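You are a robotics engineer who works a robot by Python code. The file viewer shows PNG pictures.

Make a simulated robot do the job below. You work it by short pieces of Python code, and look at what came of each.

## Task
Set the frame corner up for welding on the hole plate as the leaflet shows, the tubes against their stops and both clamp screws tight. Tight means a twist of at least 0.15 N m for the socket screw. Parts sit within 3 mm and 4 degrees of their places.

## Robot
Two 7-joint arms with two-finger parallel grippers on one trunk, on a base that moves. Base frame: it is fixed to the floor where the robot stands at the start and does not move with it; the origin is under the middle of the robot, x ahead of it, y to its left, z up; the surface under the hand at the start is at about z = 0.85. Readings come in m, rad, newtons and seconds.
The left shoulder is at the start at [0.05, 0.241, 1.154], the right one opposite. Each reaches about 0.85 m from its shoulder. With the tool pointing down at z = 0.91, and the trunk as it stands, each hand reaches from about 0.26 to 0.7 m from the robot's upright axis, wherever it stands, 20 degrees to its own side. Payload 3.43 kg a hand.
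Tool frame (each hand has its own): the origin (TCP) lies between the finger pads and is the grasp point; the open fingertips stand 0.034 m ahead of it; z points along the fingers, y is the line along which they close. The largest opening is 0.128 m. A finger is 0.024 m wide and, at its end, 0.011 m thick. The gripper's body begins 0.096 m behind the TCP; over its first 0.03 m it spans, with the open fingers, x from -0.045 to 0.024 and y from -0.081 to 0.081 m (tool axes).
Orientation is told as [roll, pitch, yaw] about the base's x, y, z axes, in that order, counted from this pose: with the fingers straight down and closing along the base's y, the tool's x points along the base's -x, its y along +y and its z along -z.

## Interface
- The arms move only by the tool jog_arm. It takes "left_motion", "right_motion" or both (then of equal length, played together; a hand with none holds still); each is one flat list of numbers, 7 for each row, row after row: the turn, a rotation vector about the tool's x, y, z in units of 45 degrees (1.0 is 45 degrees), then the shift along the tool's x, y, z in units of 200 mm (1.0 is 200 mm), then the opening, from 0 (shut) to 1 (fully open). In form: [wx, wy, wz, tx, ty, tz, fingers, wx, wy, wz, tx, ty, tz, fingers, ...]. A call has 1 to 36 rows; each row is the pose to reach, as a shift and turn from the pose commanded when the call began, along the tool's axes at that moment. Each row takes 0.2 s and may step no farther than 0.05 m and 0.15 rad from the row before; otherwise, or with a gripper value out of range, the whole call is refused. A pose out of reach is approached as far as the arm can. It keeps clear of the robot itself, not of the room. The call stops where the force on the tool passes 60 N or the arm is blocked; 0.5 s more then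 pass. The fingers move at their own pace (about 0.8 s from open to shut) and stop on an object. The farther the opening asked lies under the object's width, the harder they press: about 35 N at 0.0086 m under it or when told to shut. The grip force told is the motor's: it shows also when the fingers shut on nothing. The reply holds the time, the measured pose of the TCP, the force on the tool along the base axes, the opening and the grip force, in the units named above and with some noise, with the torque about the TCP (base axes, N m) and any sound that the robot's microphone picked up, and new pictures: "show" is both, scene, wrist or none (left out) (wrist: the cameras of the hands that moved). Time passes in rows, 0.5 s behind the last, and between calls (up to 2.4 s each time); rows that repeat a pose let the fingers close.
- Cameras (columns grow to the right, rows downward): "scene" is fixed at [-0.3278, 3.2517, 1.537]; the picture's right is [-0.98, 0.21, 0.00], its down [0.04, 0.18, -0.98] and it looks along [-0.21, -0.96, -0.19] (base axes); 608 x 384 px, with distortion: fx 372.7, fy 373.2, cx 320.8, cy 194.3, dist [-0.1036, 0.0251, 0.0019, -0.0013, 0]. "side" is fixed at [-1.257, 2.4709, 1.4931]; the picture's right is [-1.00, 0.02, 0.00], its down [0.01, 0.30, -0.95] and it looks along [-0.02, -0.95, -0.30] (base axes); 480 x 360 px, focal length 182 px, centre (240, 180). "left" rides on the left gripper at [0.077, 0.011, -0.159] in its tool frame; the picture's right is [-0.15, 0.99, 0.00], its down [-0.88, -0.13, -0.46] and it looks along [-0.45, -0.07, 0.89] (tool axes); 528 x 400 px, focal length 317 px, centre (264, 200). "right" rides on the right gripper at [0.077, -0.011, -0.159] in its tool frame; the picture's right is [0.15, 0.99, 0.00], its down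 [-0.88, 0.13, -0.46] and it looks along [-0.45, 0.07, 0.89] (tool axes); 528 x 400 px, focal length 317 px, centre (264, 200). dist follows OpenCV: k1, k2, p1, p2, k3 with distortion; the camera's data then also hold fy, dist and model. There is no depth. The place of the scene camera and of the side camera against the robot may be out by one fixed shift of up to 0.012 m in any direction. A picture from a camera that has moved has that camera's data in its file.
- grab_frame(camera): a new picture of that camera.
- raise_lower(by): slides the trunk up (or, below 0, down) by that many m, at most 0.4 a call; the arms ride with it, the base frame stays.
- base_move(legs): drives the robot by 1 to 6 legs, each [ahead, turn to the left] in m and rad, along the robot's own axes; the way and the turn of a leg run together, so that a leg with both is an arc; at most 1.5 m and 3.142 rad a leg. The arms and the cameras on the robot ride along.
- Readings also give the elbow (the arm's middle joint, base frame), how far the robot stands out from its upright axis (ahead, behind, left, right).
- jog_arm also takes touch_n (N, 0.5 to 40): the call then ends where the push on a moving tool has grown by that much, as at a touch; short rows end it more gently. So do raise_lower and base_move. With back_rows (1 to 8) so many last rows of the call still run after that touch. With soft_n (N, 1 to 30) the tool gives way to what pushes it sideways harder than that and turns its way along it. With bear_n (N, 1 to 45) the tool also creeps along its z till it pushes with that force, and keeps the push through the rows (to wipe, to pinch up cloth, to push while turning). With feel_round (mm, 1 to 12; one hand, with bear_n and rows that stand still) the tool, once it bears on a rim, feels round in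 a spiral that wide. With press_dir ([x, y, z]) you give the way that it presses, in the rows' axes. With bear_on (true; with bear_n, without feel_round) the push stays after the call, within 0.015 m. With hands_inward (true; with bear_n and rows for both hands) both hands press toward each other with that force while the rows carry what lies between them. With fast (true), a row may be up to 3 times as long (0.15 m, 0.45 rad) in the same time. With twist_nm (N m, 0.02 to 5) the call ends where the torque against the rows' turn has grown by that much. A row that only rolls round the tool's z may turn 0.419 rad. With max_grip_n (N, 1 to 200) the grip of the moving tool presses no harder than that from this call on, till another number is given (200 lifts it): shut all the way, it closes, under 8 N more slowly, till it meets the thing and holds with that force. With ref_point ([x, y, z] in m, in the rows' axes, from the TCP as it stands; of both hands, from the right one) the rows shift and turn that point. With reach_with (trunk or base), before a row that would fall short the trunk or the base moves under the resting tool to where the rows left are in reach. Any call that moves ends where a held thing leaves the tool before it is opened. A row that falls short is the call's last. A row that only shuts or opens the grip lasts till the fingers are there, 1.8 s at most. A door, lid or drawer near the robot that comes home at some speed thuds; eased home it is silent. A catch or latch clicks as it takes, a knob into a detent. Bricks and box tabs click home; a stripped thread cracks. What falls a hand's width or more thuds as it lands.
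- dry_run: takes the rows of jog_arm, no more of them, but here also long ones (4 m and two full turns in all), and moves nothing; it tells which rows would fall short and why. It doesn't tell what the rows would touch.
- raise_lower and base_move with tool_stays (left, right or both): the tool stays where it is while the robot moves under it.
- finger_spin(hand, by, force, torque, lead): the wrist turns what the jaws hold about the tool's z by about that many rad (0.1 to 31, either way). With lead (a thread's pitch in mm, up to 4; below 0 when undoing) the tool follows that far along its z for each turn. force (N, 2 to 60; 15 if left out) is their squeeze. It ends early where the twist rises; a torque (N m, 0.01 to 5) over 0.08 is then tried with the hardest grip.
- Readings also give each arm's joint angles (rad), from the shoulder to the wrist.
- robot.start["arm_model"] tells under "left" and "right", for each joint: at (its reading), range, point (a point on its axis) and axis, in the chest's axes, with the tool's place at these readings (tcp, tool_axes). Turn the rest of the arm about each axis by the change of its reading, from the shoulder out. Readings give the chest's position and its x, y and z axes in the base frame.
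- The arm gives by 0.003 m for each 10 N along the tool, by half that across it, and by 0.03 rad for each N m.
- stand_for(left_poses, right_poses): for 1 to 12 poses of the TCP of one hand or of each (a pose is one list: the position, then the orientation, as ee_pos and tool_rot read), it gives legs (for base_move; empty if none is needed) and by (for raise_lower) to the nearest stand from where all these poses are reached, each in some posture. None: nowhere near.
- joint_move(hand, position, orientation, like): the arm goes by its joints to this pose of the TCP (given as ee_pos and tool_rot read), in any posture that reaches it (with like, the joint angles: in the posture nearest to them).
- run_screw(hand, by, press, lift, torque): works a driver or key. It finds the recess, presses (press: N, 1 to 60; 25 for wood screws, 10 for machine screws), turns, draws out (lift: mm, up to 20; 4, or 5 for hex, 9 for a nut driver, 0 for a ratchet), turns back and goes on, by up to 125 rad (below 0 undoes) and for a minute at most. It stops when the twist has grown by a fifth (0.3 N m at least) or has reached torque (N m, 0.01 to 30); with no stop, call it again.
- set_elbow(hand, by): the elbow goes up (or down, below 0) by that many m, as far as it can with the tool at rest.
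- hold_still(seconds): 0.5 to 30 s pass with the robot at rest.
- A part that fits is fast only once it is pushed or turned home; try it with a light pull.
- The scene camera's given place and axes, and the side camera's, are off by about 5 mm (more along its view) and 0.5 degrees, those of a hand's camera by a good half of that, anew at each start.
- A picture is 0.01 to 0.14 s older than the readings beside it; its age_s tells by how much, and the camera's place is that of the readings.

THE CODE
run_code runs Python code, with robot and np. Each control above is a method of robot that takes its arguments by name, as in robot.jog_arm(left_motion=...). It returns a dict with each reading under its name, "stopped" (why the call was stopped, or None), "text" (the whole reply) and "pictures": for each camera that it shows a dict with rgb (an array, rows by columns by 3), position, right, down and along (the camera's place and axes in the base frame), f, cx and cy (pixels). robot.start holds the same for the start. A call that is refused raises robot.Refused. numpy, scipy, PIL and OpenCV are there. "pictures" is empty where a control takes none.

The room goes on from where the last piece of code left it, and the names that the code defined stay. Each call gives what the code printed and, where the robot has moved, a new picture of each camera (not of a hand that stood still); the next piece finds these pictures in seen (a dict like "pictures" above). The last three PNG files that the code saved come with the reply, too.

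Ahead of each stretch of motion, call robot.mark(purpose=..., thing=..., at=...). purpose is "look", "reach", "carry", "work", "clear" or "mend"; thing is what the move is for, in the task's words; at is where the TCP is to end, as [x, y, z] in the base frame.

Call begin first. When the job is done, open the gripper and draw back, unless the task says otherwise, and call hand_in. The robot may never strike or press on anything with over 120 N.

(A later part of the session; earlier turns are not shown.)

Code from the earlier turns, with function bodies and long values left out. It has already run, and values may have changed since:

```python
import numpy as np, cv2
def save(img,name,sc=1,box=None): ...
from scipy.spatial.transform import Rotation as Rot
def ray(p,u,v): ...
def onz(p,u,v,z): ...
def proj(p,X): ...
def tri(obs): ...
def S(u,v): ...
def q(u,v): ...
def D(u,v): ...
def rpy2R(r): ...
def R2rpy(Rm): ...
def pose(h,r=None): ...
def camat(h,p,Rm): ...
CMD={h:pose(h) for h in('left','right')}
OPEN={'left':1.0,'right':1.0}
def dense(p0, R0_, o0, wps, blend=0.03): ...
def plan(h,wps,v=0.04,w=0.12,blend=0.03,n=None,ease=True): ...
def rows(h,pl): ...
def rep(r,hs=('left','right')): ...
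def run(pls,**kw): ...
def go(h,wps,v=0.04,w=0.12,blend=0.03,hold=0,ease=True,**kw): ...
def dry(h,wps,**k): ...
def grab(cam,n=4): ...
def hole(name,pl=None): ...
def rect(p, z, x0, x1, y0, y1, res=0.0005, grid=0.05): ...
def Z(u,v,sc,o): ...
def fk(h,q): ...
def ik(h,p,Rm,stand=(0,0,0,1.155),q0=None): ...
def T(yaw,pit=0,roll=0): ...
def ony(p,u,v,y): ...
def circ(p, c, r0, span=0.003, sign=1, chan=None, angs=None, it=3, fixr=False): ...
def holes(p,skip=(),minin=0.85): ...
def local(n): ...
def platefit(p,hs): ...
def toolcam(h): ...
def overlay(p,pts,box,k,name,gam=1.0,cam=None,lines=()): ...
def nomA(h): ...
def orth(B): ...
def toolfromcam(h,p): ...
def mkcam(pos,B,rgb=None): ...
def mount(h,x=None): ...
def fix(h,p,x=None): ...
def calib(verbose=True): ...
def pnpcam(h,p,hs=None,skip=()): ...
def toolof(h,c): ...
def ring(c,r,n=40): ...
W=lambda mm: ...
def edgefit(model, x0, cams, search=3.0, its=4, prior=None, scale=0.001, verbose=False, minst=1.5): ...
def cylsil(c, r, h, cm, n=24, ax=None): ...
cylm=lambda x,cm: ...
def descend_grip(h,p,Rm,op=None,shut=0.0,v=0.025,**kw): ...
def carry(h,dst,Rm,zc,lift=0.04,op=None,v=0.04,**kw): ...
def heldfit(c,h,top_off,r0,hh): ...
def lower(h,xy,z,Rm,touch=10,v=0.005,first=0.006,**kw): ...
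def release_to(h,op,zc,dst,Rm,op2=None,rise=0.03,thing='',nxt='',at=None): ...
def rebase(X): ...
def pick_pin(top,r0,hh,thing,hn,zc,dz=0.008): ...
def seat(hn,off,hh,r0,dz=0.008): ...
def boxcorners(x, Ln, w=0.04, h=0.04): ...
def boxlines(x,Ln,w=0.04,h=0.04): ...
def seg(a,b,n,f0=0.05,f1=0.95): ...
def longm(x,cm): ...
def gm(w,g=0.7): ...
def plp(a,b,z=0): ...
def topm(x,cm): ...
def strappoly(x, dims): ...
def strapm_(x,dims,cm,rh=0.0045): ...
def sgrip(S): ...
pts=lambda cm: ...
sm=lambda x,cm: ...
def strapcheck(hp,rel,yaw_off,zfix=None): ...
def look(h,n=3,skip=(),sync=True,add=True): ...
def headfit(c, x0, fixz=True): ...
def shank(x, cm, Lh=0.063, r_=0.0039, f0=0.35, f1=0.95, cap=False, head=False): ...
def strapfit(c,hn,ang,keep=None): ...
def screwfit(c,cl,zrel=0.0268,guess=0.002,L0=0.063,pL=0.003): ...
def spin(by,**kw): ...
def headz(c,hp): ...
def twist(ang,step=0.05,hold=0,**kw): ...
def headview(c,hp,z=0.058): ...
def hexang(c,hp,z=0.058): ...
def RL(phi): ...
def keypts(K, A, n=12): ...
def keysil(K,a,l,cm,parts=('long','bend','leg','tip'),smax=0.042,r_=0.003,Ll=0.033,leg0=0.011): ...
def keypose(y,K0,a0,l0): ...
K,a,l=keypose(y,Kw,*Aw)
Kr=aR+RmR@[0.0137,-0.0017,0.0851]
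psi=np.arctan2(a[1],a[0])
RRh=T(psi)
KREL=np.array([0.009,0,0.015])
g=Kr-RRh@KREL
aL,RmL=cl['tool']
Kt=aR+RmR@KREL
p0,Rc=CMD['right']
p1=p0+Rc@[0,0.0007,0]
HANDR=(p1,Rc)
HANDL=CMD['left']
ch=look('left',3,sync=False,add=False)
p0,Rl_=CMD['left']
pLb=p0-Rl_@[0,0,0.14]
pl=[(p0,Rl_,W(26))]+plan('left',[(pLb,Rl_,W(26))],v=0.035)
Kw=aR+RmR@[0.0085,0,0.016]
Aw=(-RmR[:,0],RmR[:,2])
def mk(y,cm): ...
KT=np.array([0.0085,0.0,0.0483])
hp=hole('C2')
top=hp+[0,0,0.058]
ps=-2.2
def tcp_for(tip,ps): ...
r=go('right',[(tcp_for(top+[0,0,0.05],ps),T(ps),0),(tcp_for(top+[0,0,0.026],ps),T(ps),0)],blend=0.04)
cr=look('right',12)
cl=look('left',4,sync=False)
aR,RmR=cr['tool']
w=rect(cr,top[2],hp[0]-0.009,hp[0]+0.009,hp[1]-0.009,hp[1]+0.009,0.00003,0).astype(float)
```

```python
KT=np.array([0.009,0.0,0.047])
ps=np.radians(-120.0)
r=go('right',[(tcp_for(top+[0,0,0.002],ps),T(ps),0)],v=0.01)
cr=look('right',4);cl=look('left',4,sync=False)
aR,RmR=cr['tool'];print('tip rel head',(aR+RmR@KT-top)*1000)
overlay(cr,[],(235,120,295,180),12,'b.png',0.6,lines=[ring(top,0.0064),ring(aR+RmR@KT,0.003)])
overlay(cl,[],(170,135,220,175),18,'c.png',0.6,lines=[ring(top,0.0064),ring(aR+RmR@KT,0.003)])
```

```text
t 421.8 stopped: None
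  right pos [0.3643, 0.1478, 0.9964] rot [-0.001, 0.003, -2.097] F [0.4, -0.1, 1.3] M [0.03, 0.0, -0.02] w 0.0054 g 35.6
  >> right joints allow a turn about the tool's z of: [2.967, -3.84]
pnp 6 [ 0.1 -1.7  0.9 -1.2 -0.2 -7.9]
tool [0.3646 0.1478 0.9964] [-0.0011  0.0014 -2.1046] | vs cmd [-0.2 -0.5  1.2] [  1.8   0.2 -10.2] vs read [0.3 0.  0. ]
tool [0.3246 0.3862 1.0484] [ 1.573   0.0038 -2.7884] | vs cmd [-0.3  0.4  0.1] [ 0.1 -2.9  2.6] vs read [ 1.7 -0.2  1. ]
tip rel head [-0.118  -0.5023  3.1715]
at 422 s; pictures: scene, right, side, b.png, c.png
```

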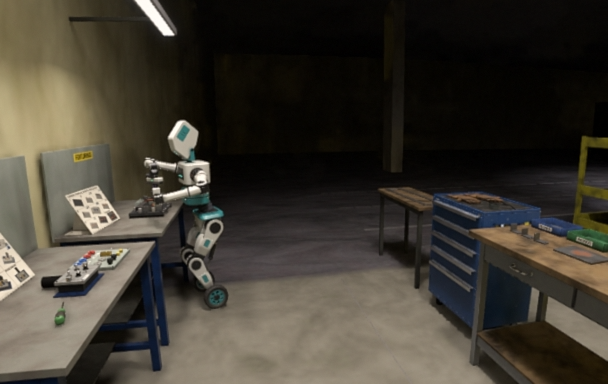

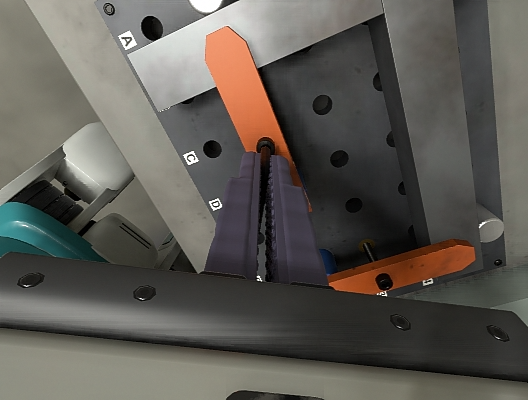

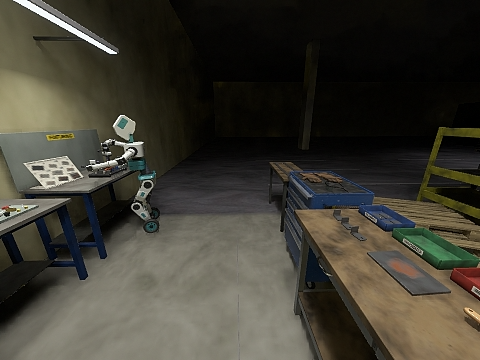

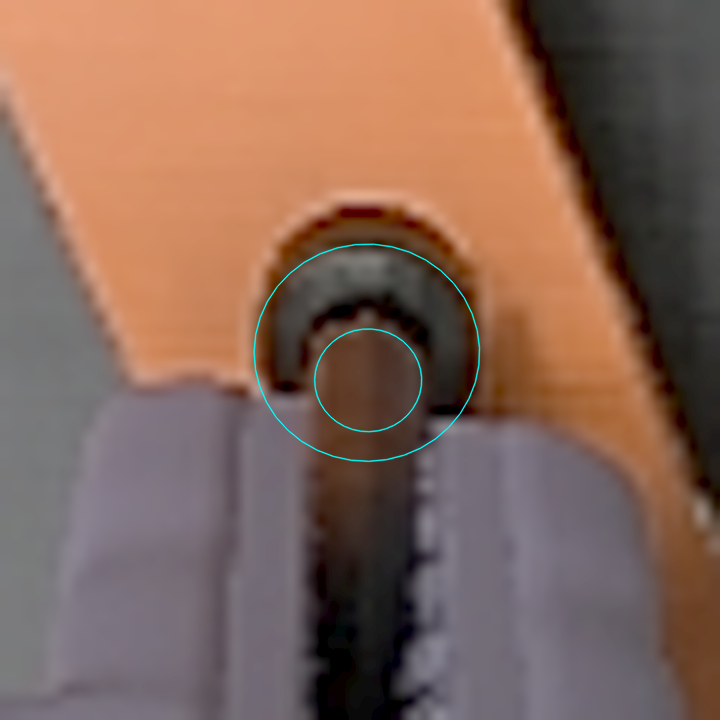

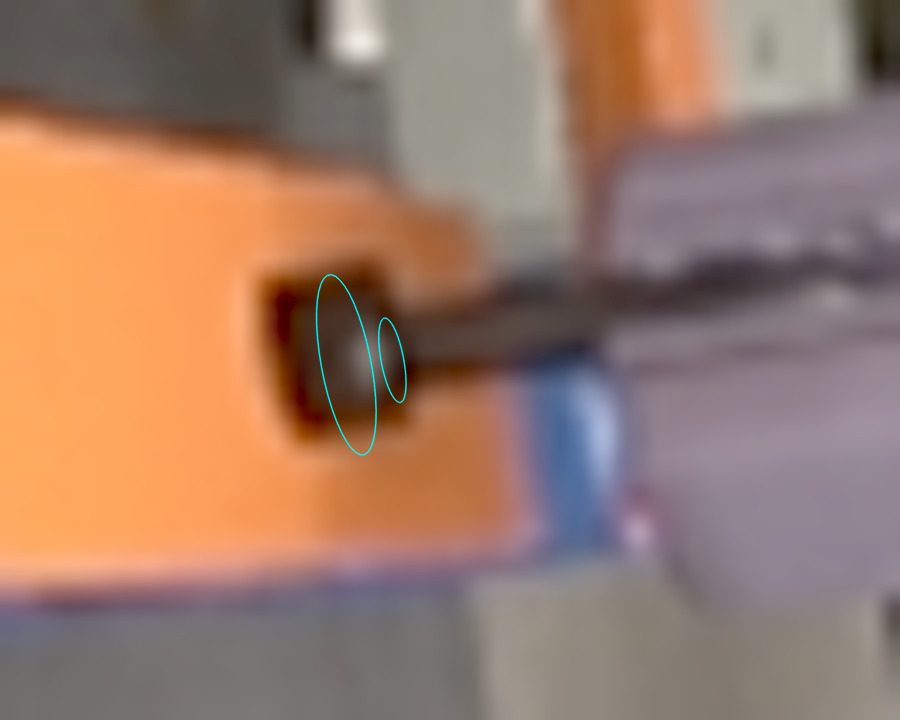

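```python
robot.mark(purpose='work',thing='clamp screw at C2',at=tcp_for(top-[0,0,0.004],ps).tolist())
CMD['right']=(CMD['right'][0]-[0,0,0.0005],T(ps,0.001,-0.001))
ps=np.radians(-123.5)
pl=[(tcp_for(top+[0,0,z],ps),T(ps),0) for z in(0.0015,0.0003,-0.001,-0.0025,-0.004,-0.0055,-0.007)]
r=run({'right':pl},touch_n=4)
cr=look('right',4);cl=look('left',4,sync=False)
aR,RmR=cr['tool'];print('tip rel head',(aR+RmR@KT-top)*1000)
overlay(cr,[],(235,120,295,180),12,'b.png',0.6,lines=[ring(top,0.0064),ring(aR+RmR@KT,0.003)])
overlay(cl,[],(170,135,220,175),18,'c.png',0.6,lines=[ring(top,0.0064),ring(aR+RmR@KT,0.003)])
```

```text
t 423.1 stopped: stopped in row 4 (right hand): the force on the tool changed by as much as was asked; the commanded pose now lies on the row's line, as far along as the tool got
  right pos [0.3644, 0.149, 0.9958] rot [0.0, 0.003, -2.16] F [0.4, -0.1, 0.2] M [-0.02, 0.01, 0.0] w 0.0054 g 34.7
  >> right joints allow a turn about the tool's z of: [2.793, -4.014] | stopped in row 4 (right hand): the force on the tool changed by as much as was asked; the commanded pose now lies on the row's line, as far along as the tool got
pnp 6 [ 0.  -1.   0.1  1.   0.1 -0.7]
tool [0.3646 0.1485 0.9945] [-0.0016  0.0054 -2.1584] | vs cmd [ 0.2 -0.5 -1.3] [2.9 0.  1.6] vs read [ 0.2 -0.5 -1.3]
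tool [0.3246 0.3861 1.0482] [ 1.5733  0.0035 -2.7886] | vs cmd [-0.2  0.3 -0.1] [-0.3 -2.7  2.4] vs read [ 1.6 -0.3  0.9]
tip rel head [0.4453 0.1184 1.2917]
at 423 s; pictures: scene, right, side, b.png, c.png
```

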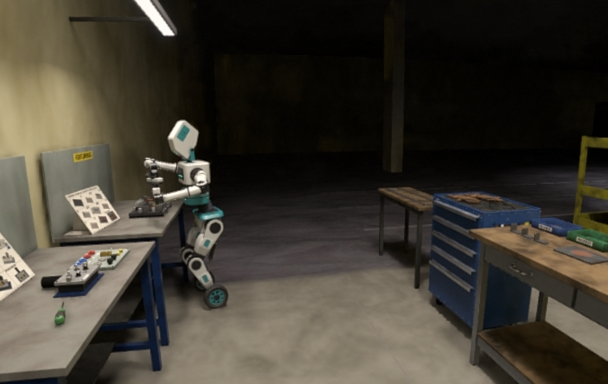

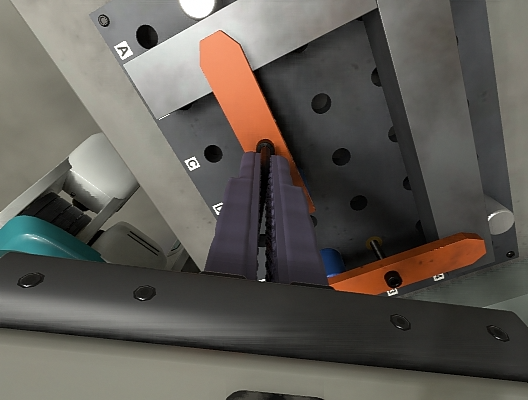

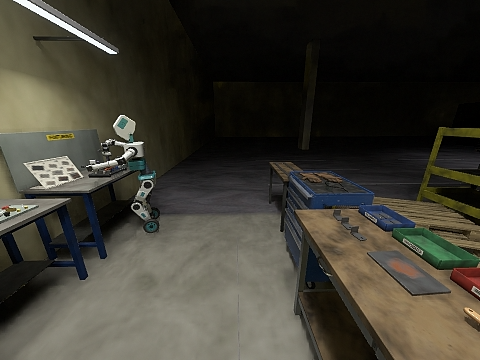

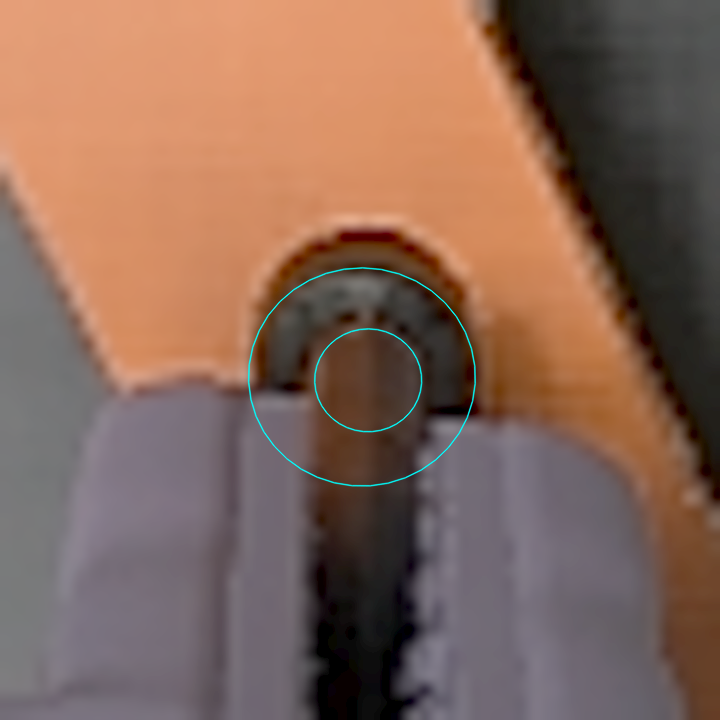

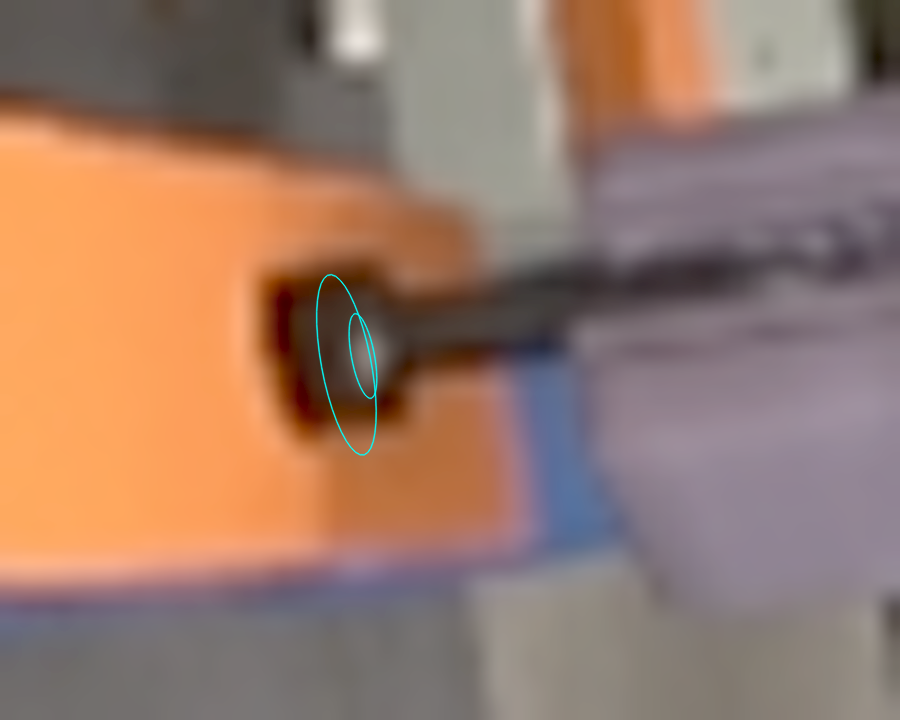

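```python
KT=np.array([0.0087,0.0,0.048])
def keyturn(ang,step,shift=(0,0,0),pre=1,**kw):
    p0,Rc=CMD['right'];tip=p0+Rc@KT+np.array(shift);n=int(round(abs(ang)/step))
    pl=[(tip-Rc@KT,Rc,0)]*pre
    for i in range(n):
        Ri=Rc@Rot.from_rotvec([0,0,ang*(i+1)/n]).as_matrix();pl.append((tip-Ri@KT,Ri,0))
    return run({'right':pl},**kw)
def keylook():
    cr=look('right',3);cl=look('left',3,sync=False,add=False)
    aR,RmR=cr['tool'];print('tip rel head',((aR+RmR@KT-top)*1000).round(2),'yaw deg',np.degrees(R2rpy(RmR)[2]))
    overlay(cr,[],(235,120,295,180),10,'b.png',0.6,lines=[ring(top,0.0064),ring(aR+RmR@KT,0.003)])
    u,v=proj(cl,top)[0].round().astype(int)
    overlay(cl,[],(u-20,v-20,u+35,v+20),15,'c.png',0.6,lines=[ring(top,0.0064),ring(aR+RmR@KT,0.003)])
    return cr,cl
r=keyturn(1.1,0.05,shift=(-0.0005,0,0),pre=3,bear_n=5,twist_nm=0.35)
cr,cl=keylook()
```

```text
t 428.4 stopped: None
  right pos [0.3611, 0.1573, 0.9924] rot [0.002, 0.007, 3.033] F [2.5, 0.5, 4.6] M [0.03, -0.14, 0.09] w 0.0054 g 35.4
  >> right joints allow a turn about the tool's z of: [1.745, -5.061]
pnp 9 [-1.8  0.  -0.7  3.9  0.4 20.3]
tool [0.3604 0.1566 0.9907] [-0.0034  0.0057  3.0516] | vs cmd [-0.7 -0.7 -1.7] [ 5.5  0.8 18.6] vs read [-0.7 -0.7 -1.7]
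tool [0.3247 0.3861 1.0481] [ 1.5728  0.0036 -2.7883] | vs cmd [-0.2  0.3 -0.1] [ 0.1 -2.6  2.6] vs read [ 1.7 -0.2  0.9]
tip rel head [ 0.11 -0.23 -3.47] yaw deg 174.84399070736353
at 428 s; pictures: scene, right, side, b.png, c.png
```

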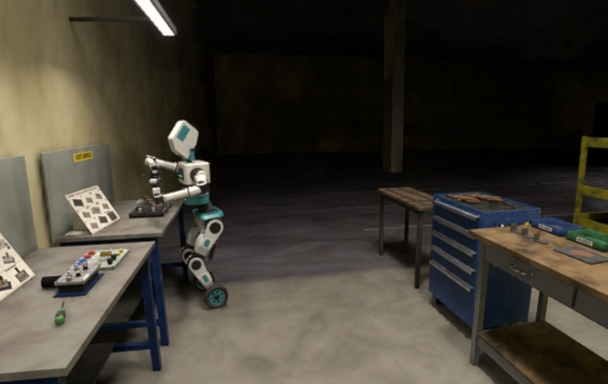

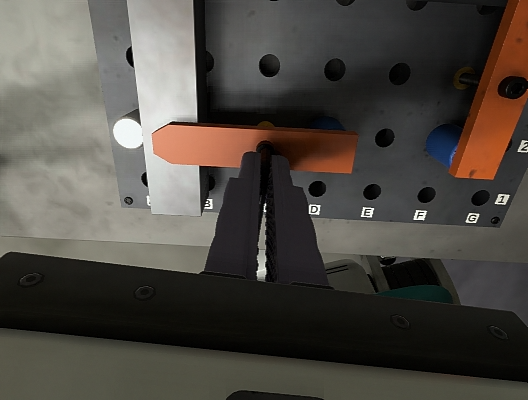

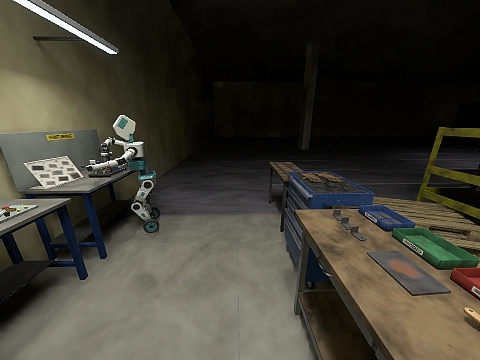

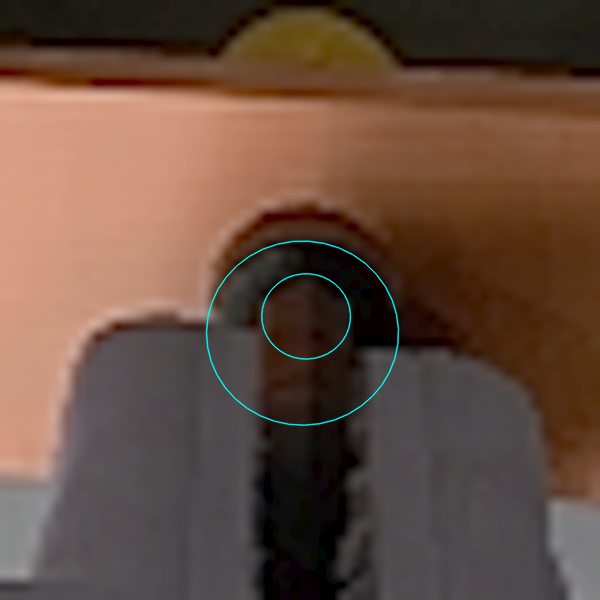

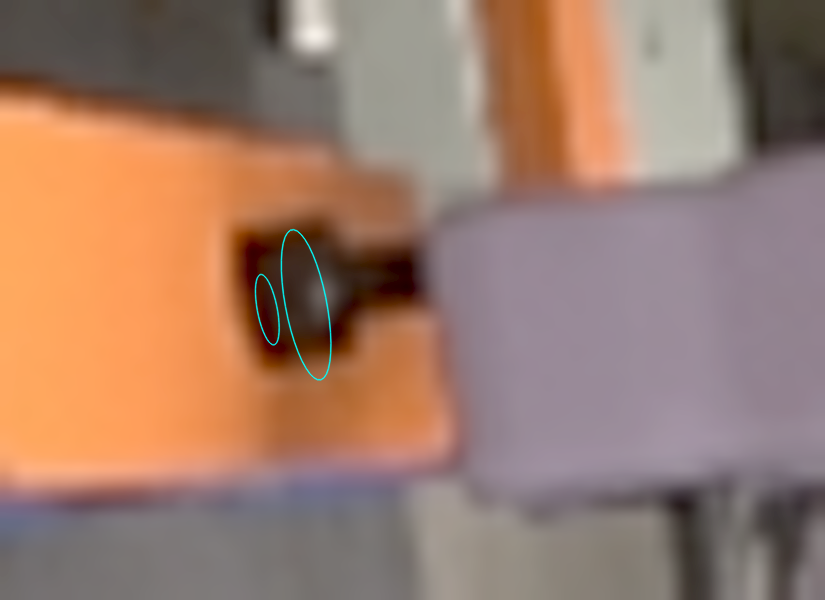

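```python
CMD['right']=pose('right')
r=keyturn(1.4,0.05,pre=0,bear_n=5,twist_nm=0.35)
cr,cl=keylook();CMD['right']=(CMD['right'][0],pose('right')[1])
x=strapfit(cr,'C2',np.pi/2)
```

```text
t 436.4 stopped: None
  right pos [0.3674, 0.1643, 0.992] rot [-0.009, -0.001, 1.638] F [2.5, -1.9, 4.8] M [0.16, -0.15, 0.48] w 0.0054 g 35.6
  >> right joints allow a turn about the tool's z of: [0.175, -6.283]
pnp 4 [-0.9  1.1 -1.5  0.5  0.6  6.4]
tool [0.3681 0.1647 0.9909] [-0.0073 -0.001   1.6468] | vs cmd [ 0.7  0.4 -1.1] [-0.1  1.7  8.8] vs read [ 0.7  0.4 -1.1]
tool [0.3247 0.386  1.0483] [ 1.5728  0.0037 -2.7886] | vs cmd [-0.1  0.1  0. ] [ 0.2 -2.7  2.3] vs read [ 1.6 -0.1  0.9]
tip rel head [-0.12 -0.08 -3.39] yaw deg 94.35332522369413
strap C2 off [ 0.57 -0.19] ang -0.0078 0.31
at 436 s; pictures: scene, right, side, b.png, c.png
```

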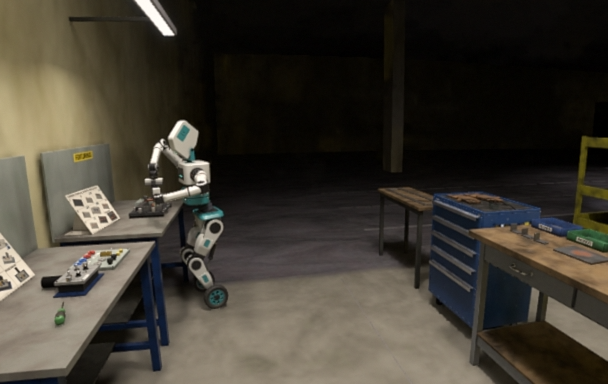

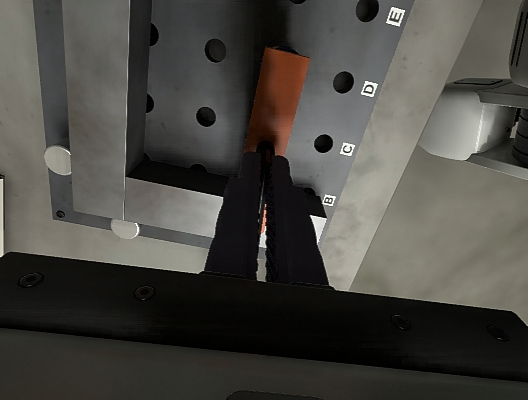

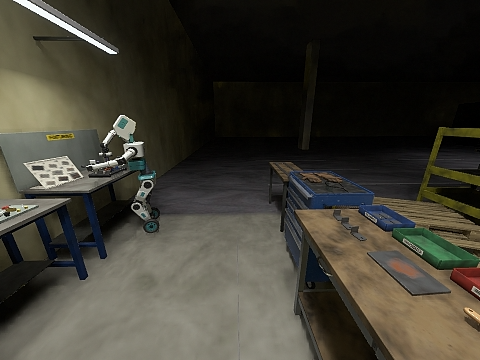

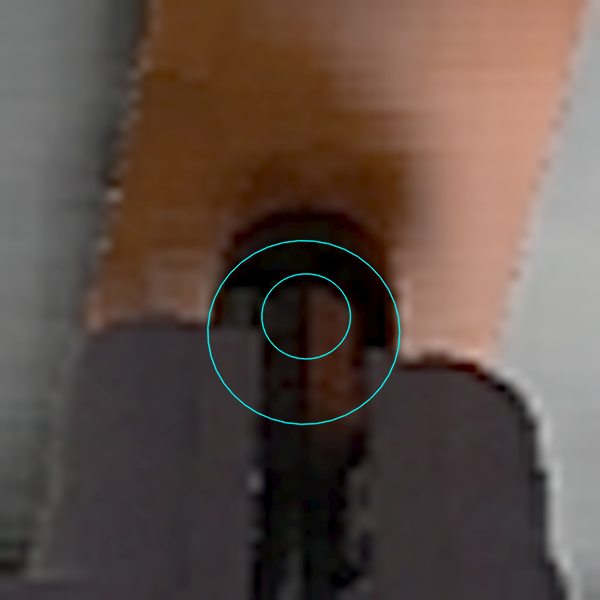

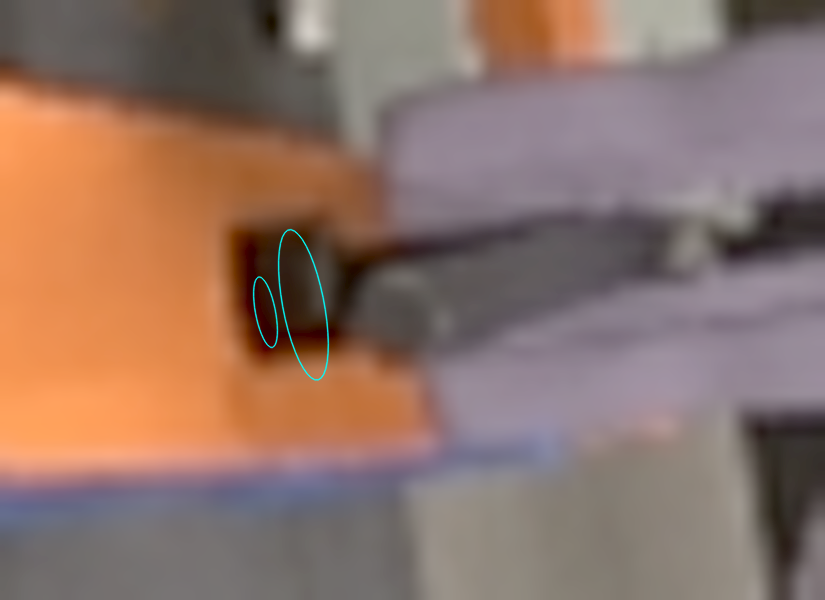

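```python
def keyout():
    p0,Rc=CMD['right'];tip=p0+Rc@KT;Ri=Rc@Rot.from_rotvec([0,0,-0.035]).as_matrix()
    pl=[(tip-Ri@KT,Ri,0)]+[(tip+[0,0,z]-Ri@KT,Ri,0) for z in(0.002,0.006,0.014)]
    return run({'right':pl})
robot.mark(purpose='clear',thing='clamp screw at C2',at=(CMD['right'][0]+[0,0,0.014]).tolist())
r=keyout()
hp=hole('F3');top=hp+[0,0,0.058];ps=np.radians(-94)
robot.mark(purpose='carry',thing='hex key to the clamp screw at F3',at=tcp_for(top,ps).tolist())
p0,Rc=CMD['right'];y0=R2rpy(Rc)[2]-2*np.pi;print(y0,ps)
mid=0.5*(hole('C2')+hp)+[0,0,0.058+0.035]
pl=plan('right',[(tcp_for(mid,0.5*(y0+ps)),T(0.5*(y0+ps)),0),(tcp_for(top+[0,0,0.025],ps-0.1),T(ps-0.1),0),(tcp_for(top+[0,0,0.004],ps),T(ps),0)],w=0.125,blend=0.02)
pl+=[pl[-1]]
r=run({'right':pl});print(r['right_elbow'],r['right_joint angles'])
cr,cl=keylook()
```

```text
t 438.1 stopped: None
  right pos [0.3672, 0.1657, 1.0042] rot [-0.003, -0.001, 1.662] F [0.7, -0.5, 0.3] M [-0.01, 0.0, 0.02] w 0.0052 g 35.0
  >> right joints allow a turn about the tool's z of: [0.349, -6.283]
-4.610186717047653 -1.6406094968746698
t 443.8 stopped: None
  right pos [0.4186, -0.0012, 0.9969] rot [-0.006, 0.0, -1.654] F [0.0, -0.3, 0.4] M [-0.01, -0.03, 0.01] w 0.0052 g 35.0
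  >> right joints allow a turn about the tool's z of: [3.142, -3.316]
[0.436, -0.2959, 1.2835] [2.14, 0.689, -1.922, 2.129, -1.178, 1.375, 0.192]
pnp 7 [-0.6 -1.3 -1.3 -0.9 -0.8  0.3]
tool [ 0.4183 -0.0016  0.9952] [-0.0065  0.0017 -1.6528] | vs cmd [-0.7  0.8 -3.1] [  2.2   6.4 -12.1] vs read [-0.3 -0.4 -1.7]
tool [0.3248 0.3862 1.0483] [ 1.5729  0.0038 -2.7884] | vs cmd [-0.1  0.4 -0. ] [ 0.1 -2.8  2.6] vs read [ 1.8 -0.2  1. ]
tip rel head [-0.85  0.94  0.91] yaw deg -94.6960091880594
at 444 s; pictures: scene, right, side, b.png, c.png
```

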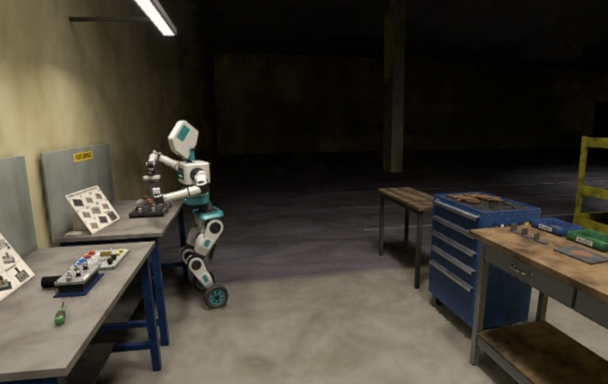

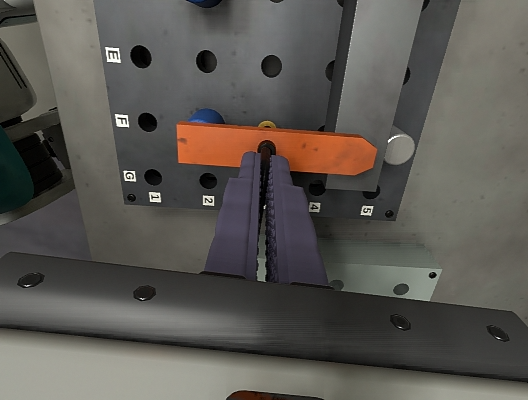

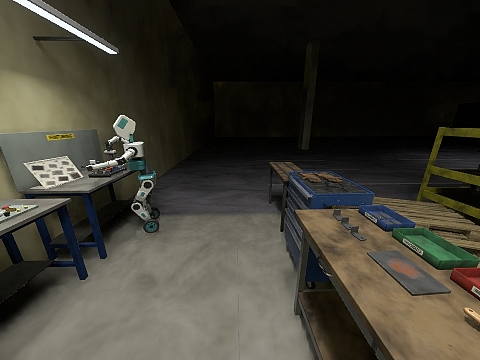

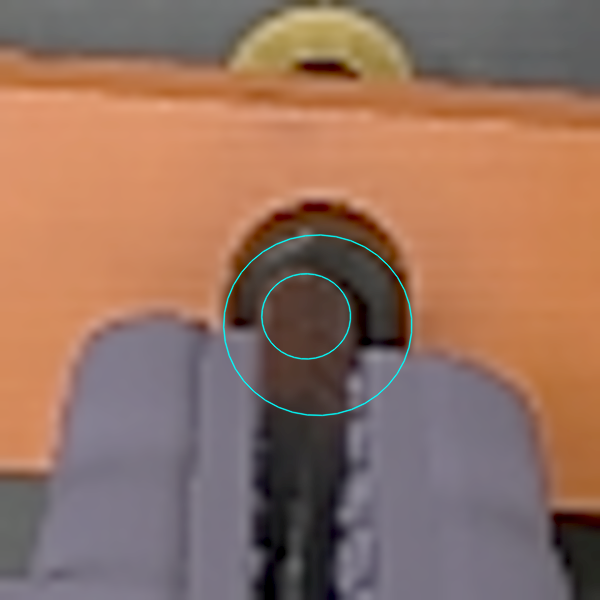

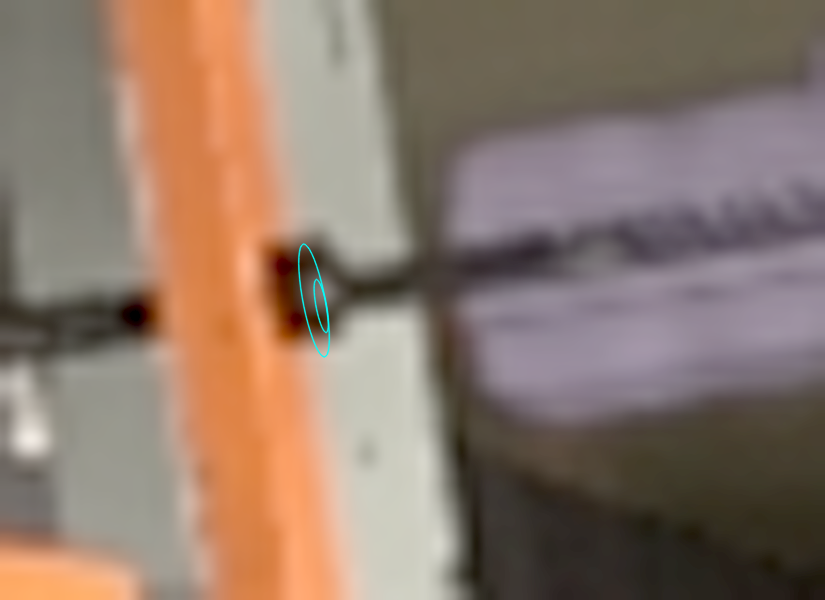

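```python
robot.mark(purpose='work',thing='clamp screw at F3',at=tcp_for(top-[0,0,0.0035],ps).tolist())
p0,Rc=CMD['right']
r=run({'right':[(p0+[0.0007,-0.0008,0],Rc,0)]*2})
cr,cl=keylook();aR,RmR=cr['tool'];d=top-(aR+RmR@KT);d[2]=0
assert np.linalg.norm(d)<0.0015
CMD['right']=(aR,pose('right')[1])
r=keyturn(1.5,0.05,shift=d*0.7,pre=2,bear_n=5,twist_nm=0.35)
cr,cl=keylook();CMD['right']=(CMD['right'][0],pose('right')[1])
```

```text
t 444.8 stopped: None
  right pos [0.4174, -0.0029, 0.9955] rot [-0.006, 0.0, -1.655] F [0.4, 0.3, 0.3] M [0.02, 0.0, 0.04] w 0.0052 g 35.0
  >> right joints allow a turn about the tool's z of: [3.142, -3.316]
pnp 6 [-0.2 -0.9  0.1 -1.  -0.2 -1.3]
tool [ 0.4183 -0.0019  0.9951] [-0.0075  0.0007 -1.6537] | vs cmd [-0.8  0.5 -0. ] [  0.8   5.8 -10. ] vs read [ 0.9  1.  -0.4]
tool [0.3247 0.3861 1.0483] [ 1.5731  0.0036 -2.7885] | vs cmd [-0.1  0.3  0. ] [-0.1 -2.7  2.5] vs read [ 1.7 -0.3  1. ]
tip rel head [-0.95  0.58  0.86] yaw deg -94.74742618655435
t 452.4 stopped: None
  right pos [0.4109, 0.0065, 0.9915] rot [0.004, -0.003, 3.141] F [1.5, -0.3, 5.5] M [0.19, -0.09, 0.32] w 0.0052 g 35.2
  >> right joints allow a turn about the tool's z of: [1.745, -4.712]
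pnp 8 [-1.8 -0.3 -0.7  1.4  3.2 18.7]
tool [0.4112 0.0061 0.9905] [ 0.0012 -0.0027 -3.1264] | vs cmd [ 0.3 -0.4 -1. ] [ 2.8 -0.2 15.8] vs read [ 0.3 -0.4 -1. ]
tool [0.3247 0.386  1.0484] [ 1.5729  0.0037 -2.7885] | vs cmd [-0.1  0.2  0.1] [ 0.1 -2.7  2.5] vs read [ 1.7 -0.2  1. ]
tip rel head [ 0.16 -0.07 -3.81] yaw deg -179.12882148495464
at 452 s; pictures: scene, right, side, b.png, c.png
```

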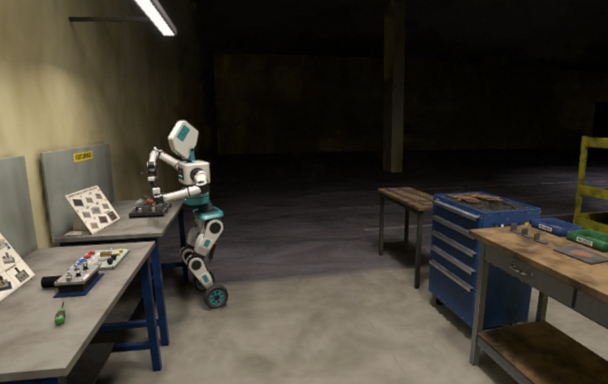

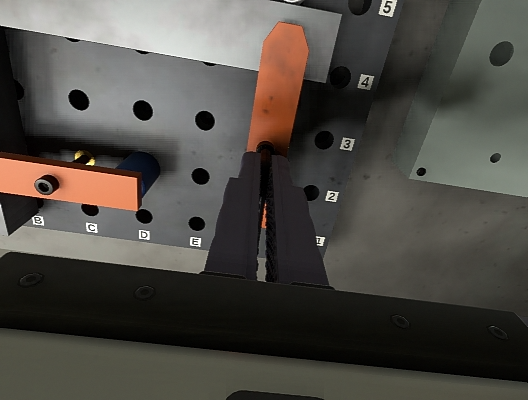

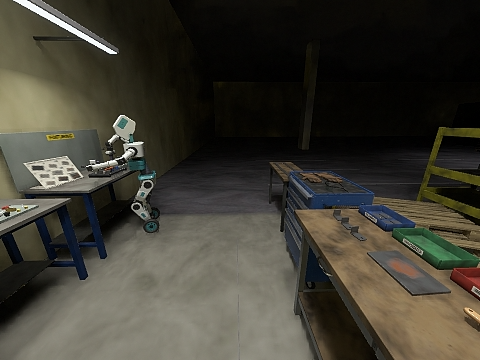

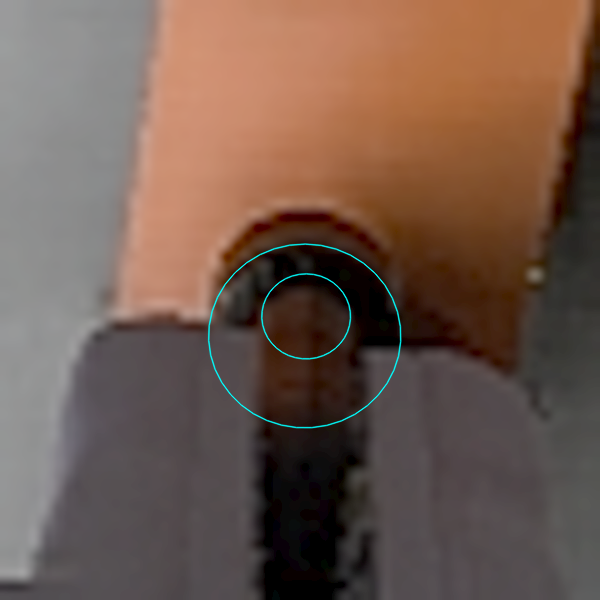

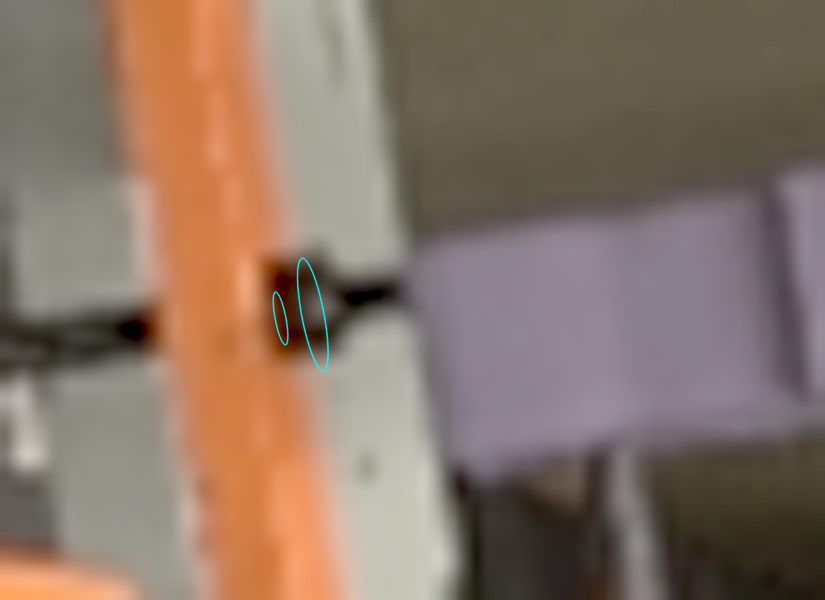

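```python
r=keyturn(0.45,0.05,pre=0,bear_n=5,twist_nm=0.2)
cr,cl=keylook();CMD['right']=(CMD['right'][0],pose('right')[1])
x=strapfit(cr,'F3',0)
```

```text
t 455.1 stopped: None
  right pos [0.4119, 0.0109, 0.9918] rot [0.0, -0.002, 2.691] F [2.6, -1.4, 5.6] M [0.12, -0.2, 0.45] w 0.0054 g 34.6
  >> right joints allow a turn about the tool's z of: [1.222, -5.236]
pnp 10 [-0.3 -0.6 -0.7  0.3 -2.9  8.3]
tool [0.4116 0.0098 0.9903] [-0.0018  0.0031  2.7009] | vs cmd [-0.3 -1.1 -1.5] [-0.6 -5.4  9.9] vs read [-0.3 -1.1 -1.5]
tool [0.3247 0.386  1.0484] [ 1.5729  0.0038 -2.7885] | vs cmd [-0.2  0.2  0.1] [ 0.1 -2.8  2.5] vs read [ 1.7 -0.2  1. ]
tip rel head [ 0.07 -0.19 -3.94] yaw deg 154.75230043550332
strap F3 off [-1.09 -1.28] ang -0.0081 0.2
at 455 s; pictures: scene, right, side, b.png, c.png
```

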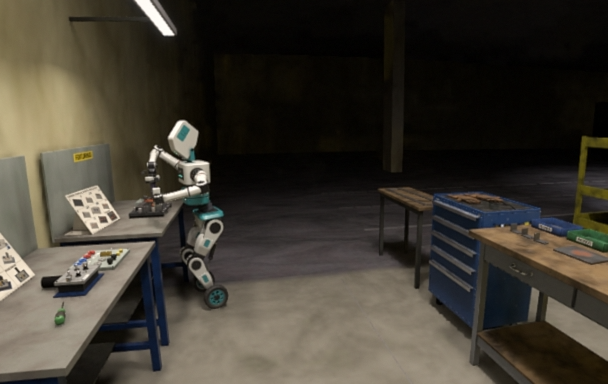

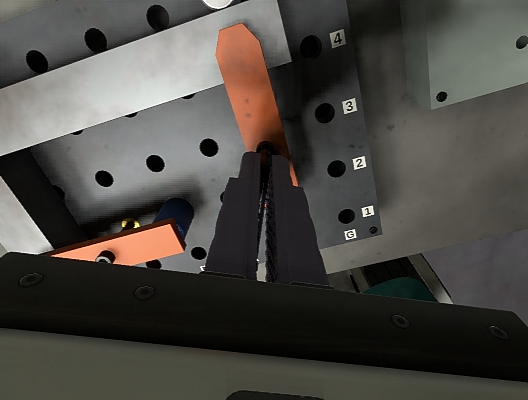

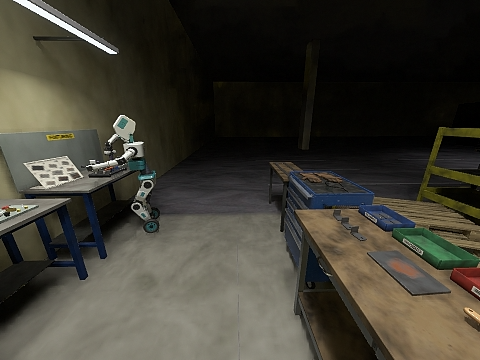

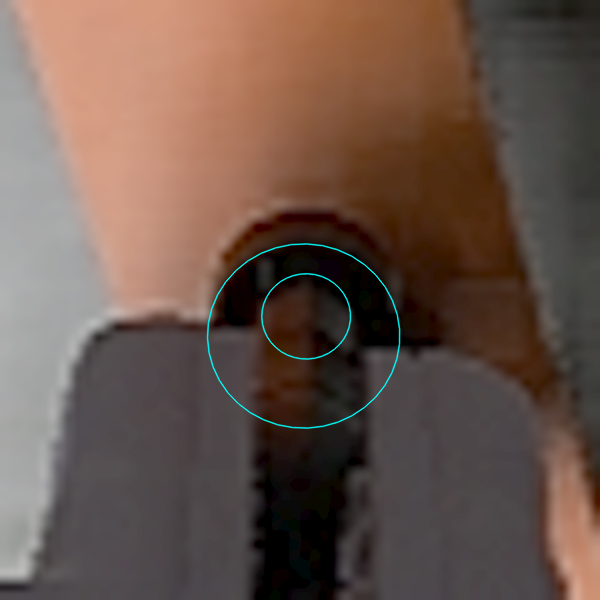

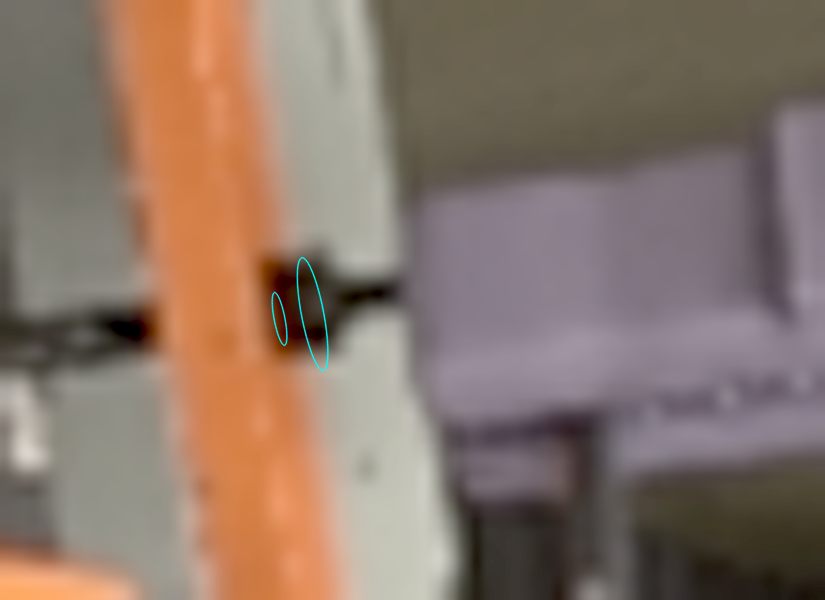

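```python
p0=CMD['right'][0]
robot.mark(purpose='clear',thing='hex key out of the F3 screw',at=[float(p0[0]),float(p0[1]),float(p0[2]+0.014)])
r=keyout()
print(r['text'])
```

```text
t 456.4 stopped: None
  right pos [0.4115, 0.0101, 1.0055] rot [0.008, -0.003, 2.718] F [-0.8, 0.7, 0.3] M [0.01, -0.01, 0.02] w 0.0052 g 34.9
  >> right joints allow a turn about the tool's z of: [1.222, -5.236]
time_s: 456.4
left_ee_pos: [0.3229, 0.3857, 1.0467]
left_tool_rot: [1.572, 0.002, -2.788]
left_force: [-0.3, 0.1, 0.0]
left_moment: [-0.02, -0.01, 0.05]
left_width: 0.0254
left_grasp_force: 0.0
left_joint angles: [0.771, 1.374, -0.984, 1.644, -0.112, 1.34, -0.197]
left_elbow: [-0.047, 0.5571, 1.1067]
right_ee_pos: [0.4115, 0.0101, 1.0055]
right_tool_rot: [0.008, -0.003, 2.718]
right_force: [-0.8, 0.7, 0.3]
right_moment: [0.01, -0.01, 0.02]
right_width: 0.0052
right_grasp_force: 34.9
right_joint angles: [2.306, 0.588, -2.077, 2.11, -1.056, 1.253, 2.059]
right_elbow: [0.4154, -0.2782, 1.3264]
right joints allow a turn about the tool's z of: [1.222, -5.236]
trunk travel left (down, up): [-0.325, 0.076]
robot x, y, heading: [0.0404, 0.0086, 0.353]
stands out: [0.502, 0.28, 0.599, 0.467]
chest position: [0.0369, 0.0052, 1.1541]
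chest axes: [[0.9366, 0.3503, 0.0007], [-0.3503, 0.9366, 0.0], [-0.0007, -0.0002, 1.0]]
at 456 s; pictures: scene, right, side
```

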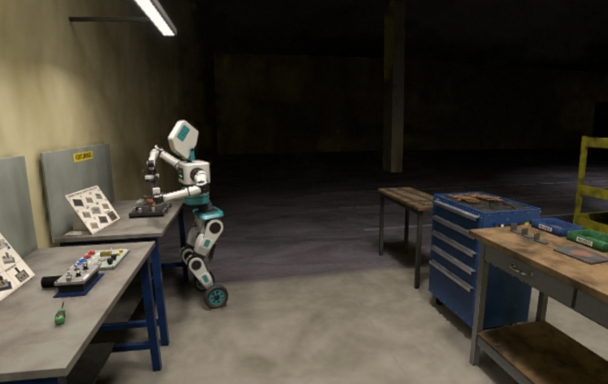

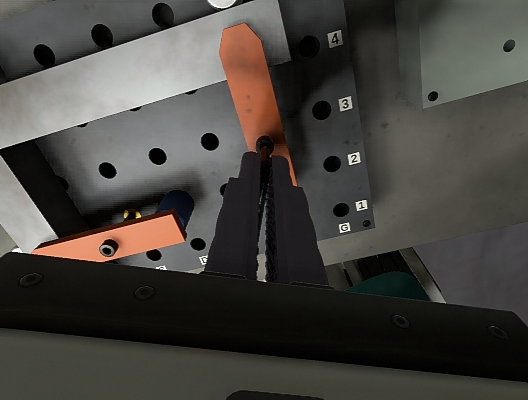

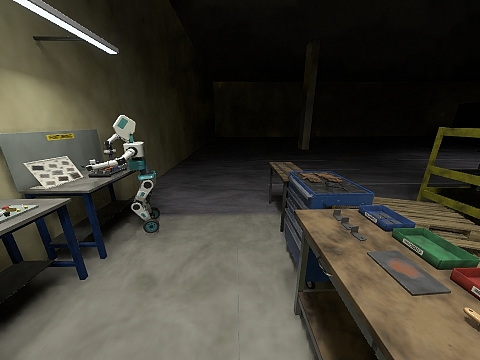

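```python
c=look('right')
try: print(strapfit(c,'F3',0))
except Exception as e: print(e)
p0,Rc=CMD['right']
wps=[(p0+[0,0,0.035],Rc,0),(np.array([0.425,0.12,1.064]),T(-3.2),0),(HANDR[0],HANDR[1],0)]
dry('right',wps,blend=0.04)
```

```text
pnp 11 [-1.6  1.  -1.4  1.9  1.7  2.1]
tool [0.4119 0.0095 1.0026] [ 0.0064 -0.0051  2.7188] | vs cmd [ 0.4  0.  -1.7] [-4.7  5.5 -7.2] vs read [ 0.4 -0.6 -2.9]
strap F3 off [-1.13 -1.36] ang -0.0079 0.2
[ 0.4184  0.0049 -0.0057]
9 every row is in reach
at 456 s; pictures: scene, side
```

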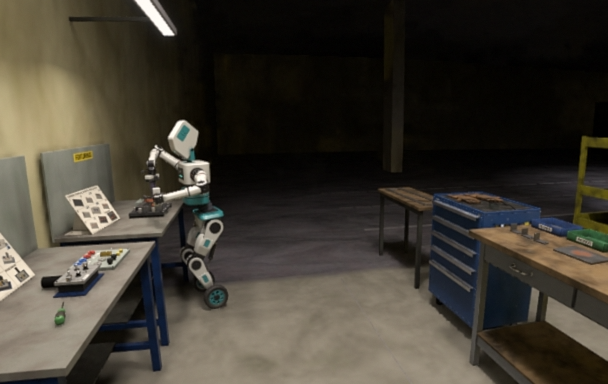

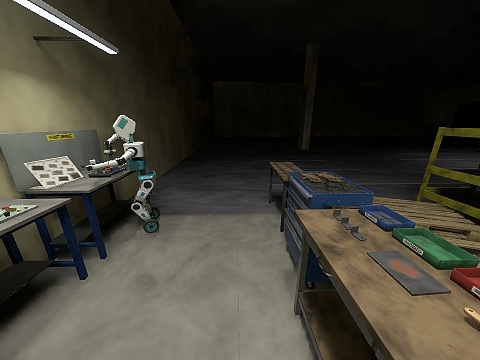

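```python
robot.mark(purpose='carry',thing='hex key',at=[float(x) for x in HANDR[0]])
r=go('right',wps,blend=0.04)
```

```text
t 458.7 stopped: None
  right pos [0.4375, 0.2417, 1.0637] rot [-0.002, -0.008, -2.789] F [-0.3, 0.5, 0.1] M [0.03, 0.01, 0.0] w 0.0052 g 34.9
  >> right joints allow a turn about the tool's z of: [1.92, -4.189]
at 459 s; pictures: scene, right, side
```

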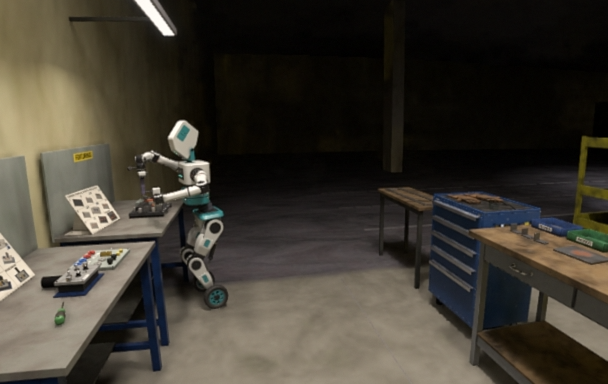

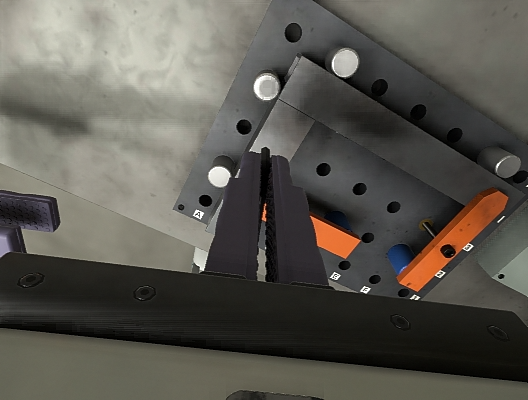

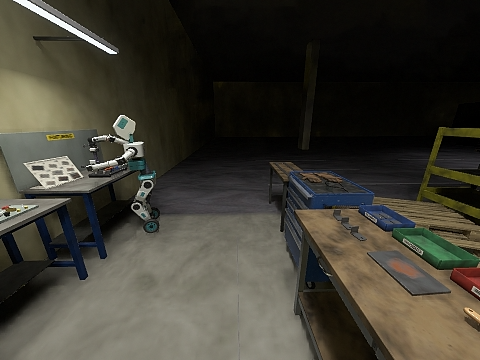

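```python
cr=look('right',3)
cl=look('left',3,sync=False,add=False)
aR,RmR=cr['tool'];aL,RmL=cl['tool']
K=aR+RmR@np.array([0.0087,0,0.0157]);A=(-RmR[:,0],RmR[:,2])
print('K',K,'in left',RmL.T@(K-aL), 'in HANDL',HANDL[1].T@(K-HANDL[0]))
P_=keypts(K,A)
uv=proj(cl,P_);print(uv.round(0))
u0,v0=uv.min(0).astype(int)-40;u1,v1=uv.max(0).astype(int)+40
overlay(cl,[],(0,0,528,400),2,'a.png',0.6,lines=[P_])
overlay(cl,[],(max(u0,0),max(v0,0),min(u1,528),min(v1,400)),6,'b.png',0.6,lines=[P_])
```

```text
pnp 13 [-1.7 -1.2 -0.5 -3.6  0.5  0.4]
tool [0.4366 0.2413 1.0623] [-0.0002 -0.0087 -2.7881] | vs cmd [ 2.7  0.5 -1.8] [-1.8  8.4 -2.3] vs read [-0.9 -0.4 -1.4]
tool [0.3247 0.3852 1.0483] [ 1.5735  0.003  -2.7876] | vs cmd [-0.1 -0.6  0. ] [-0.8 -2.3  3.4] vs read [ 1.3 -1.7  2.3]
K [0.4446 0.2443 1.0465] in left [ 0.0636 -0.0024  0.1738] in HANDL [ 0.0633 -0.0023  0.0322]
[[266. 150.]
 [265. 143.]
 [264. 136.]
 [263. 130.]
 [262. 123.]
 [261. 115.]
 [259. 108.]
 [258. 101.]
 [257.  93.]
 [256.  86.]
 [255.  78.]
 [253.  70.]
 [253.  67.]
 [251.  65.]
 [250.  63.]
 [248.  62.]
 [246.  61.]
 [243.  60.]
 [241.  60.]
 [236.  61.]
 [231.  62.]
 [227.  63.]
 [222.  64.]
 [217.  65.]]
at 459 s; pictures: a.png, b.png
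```

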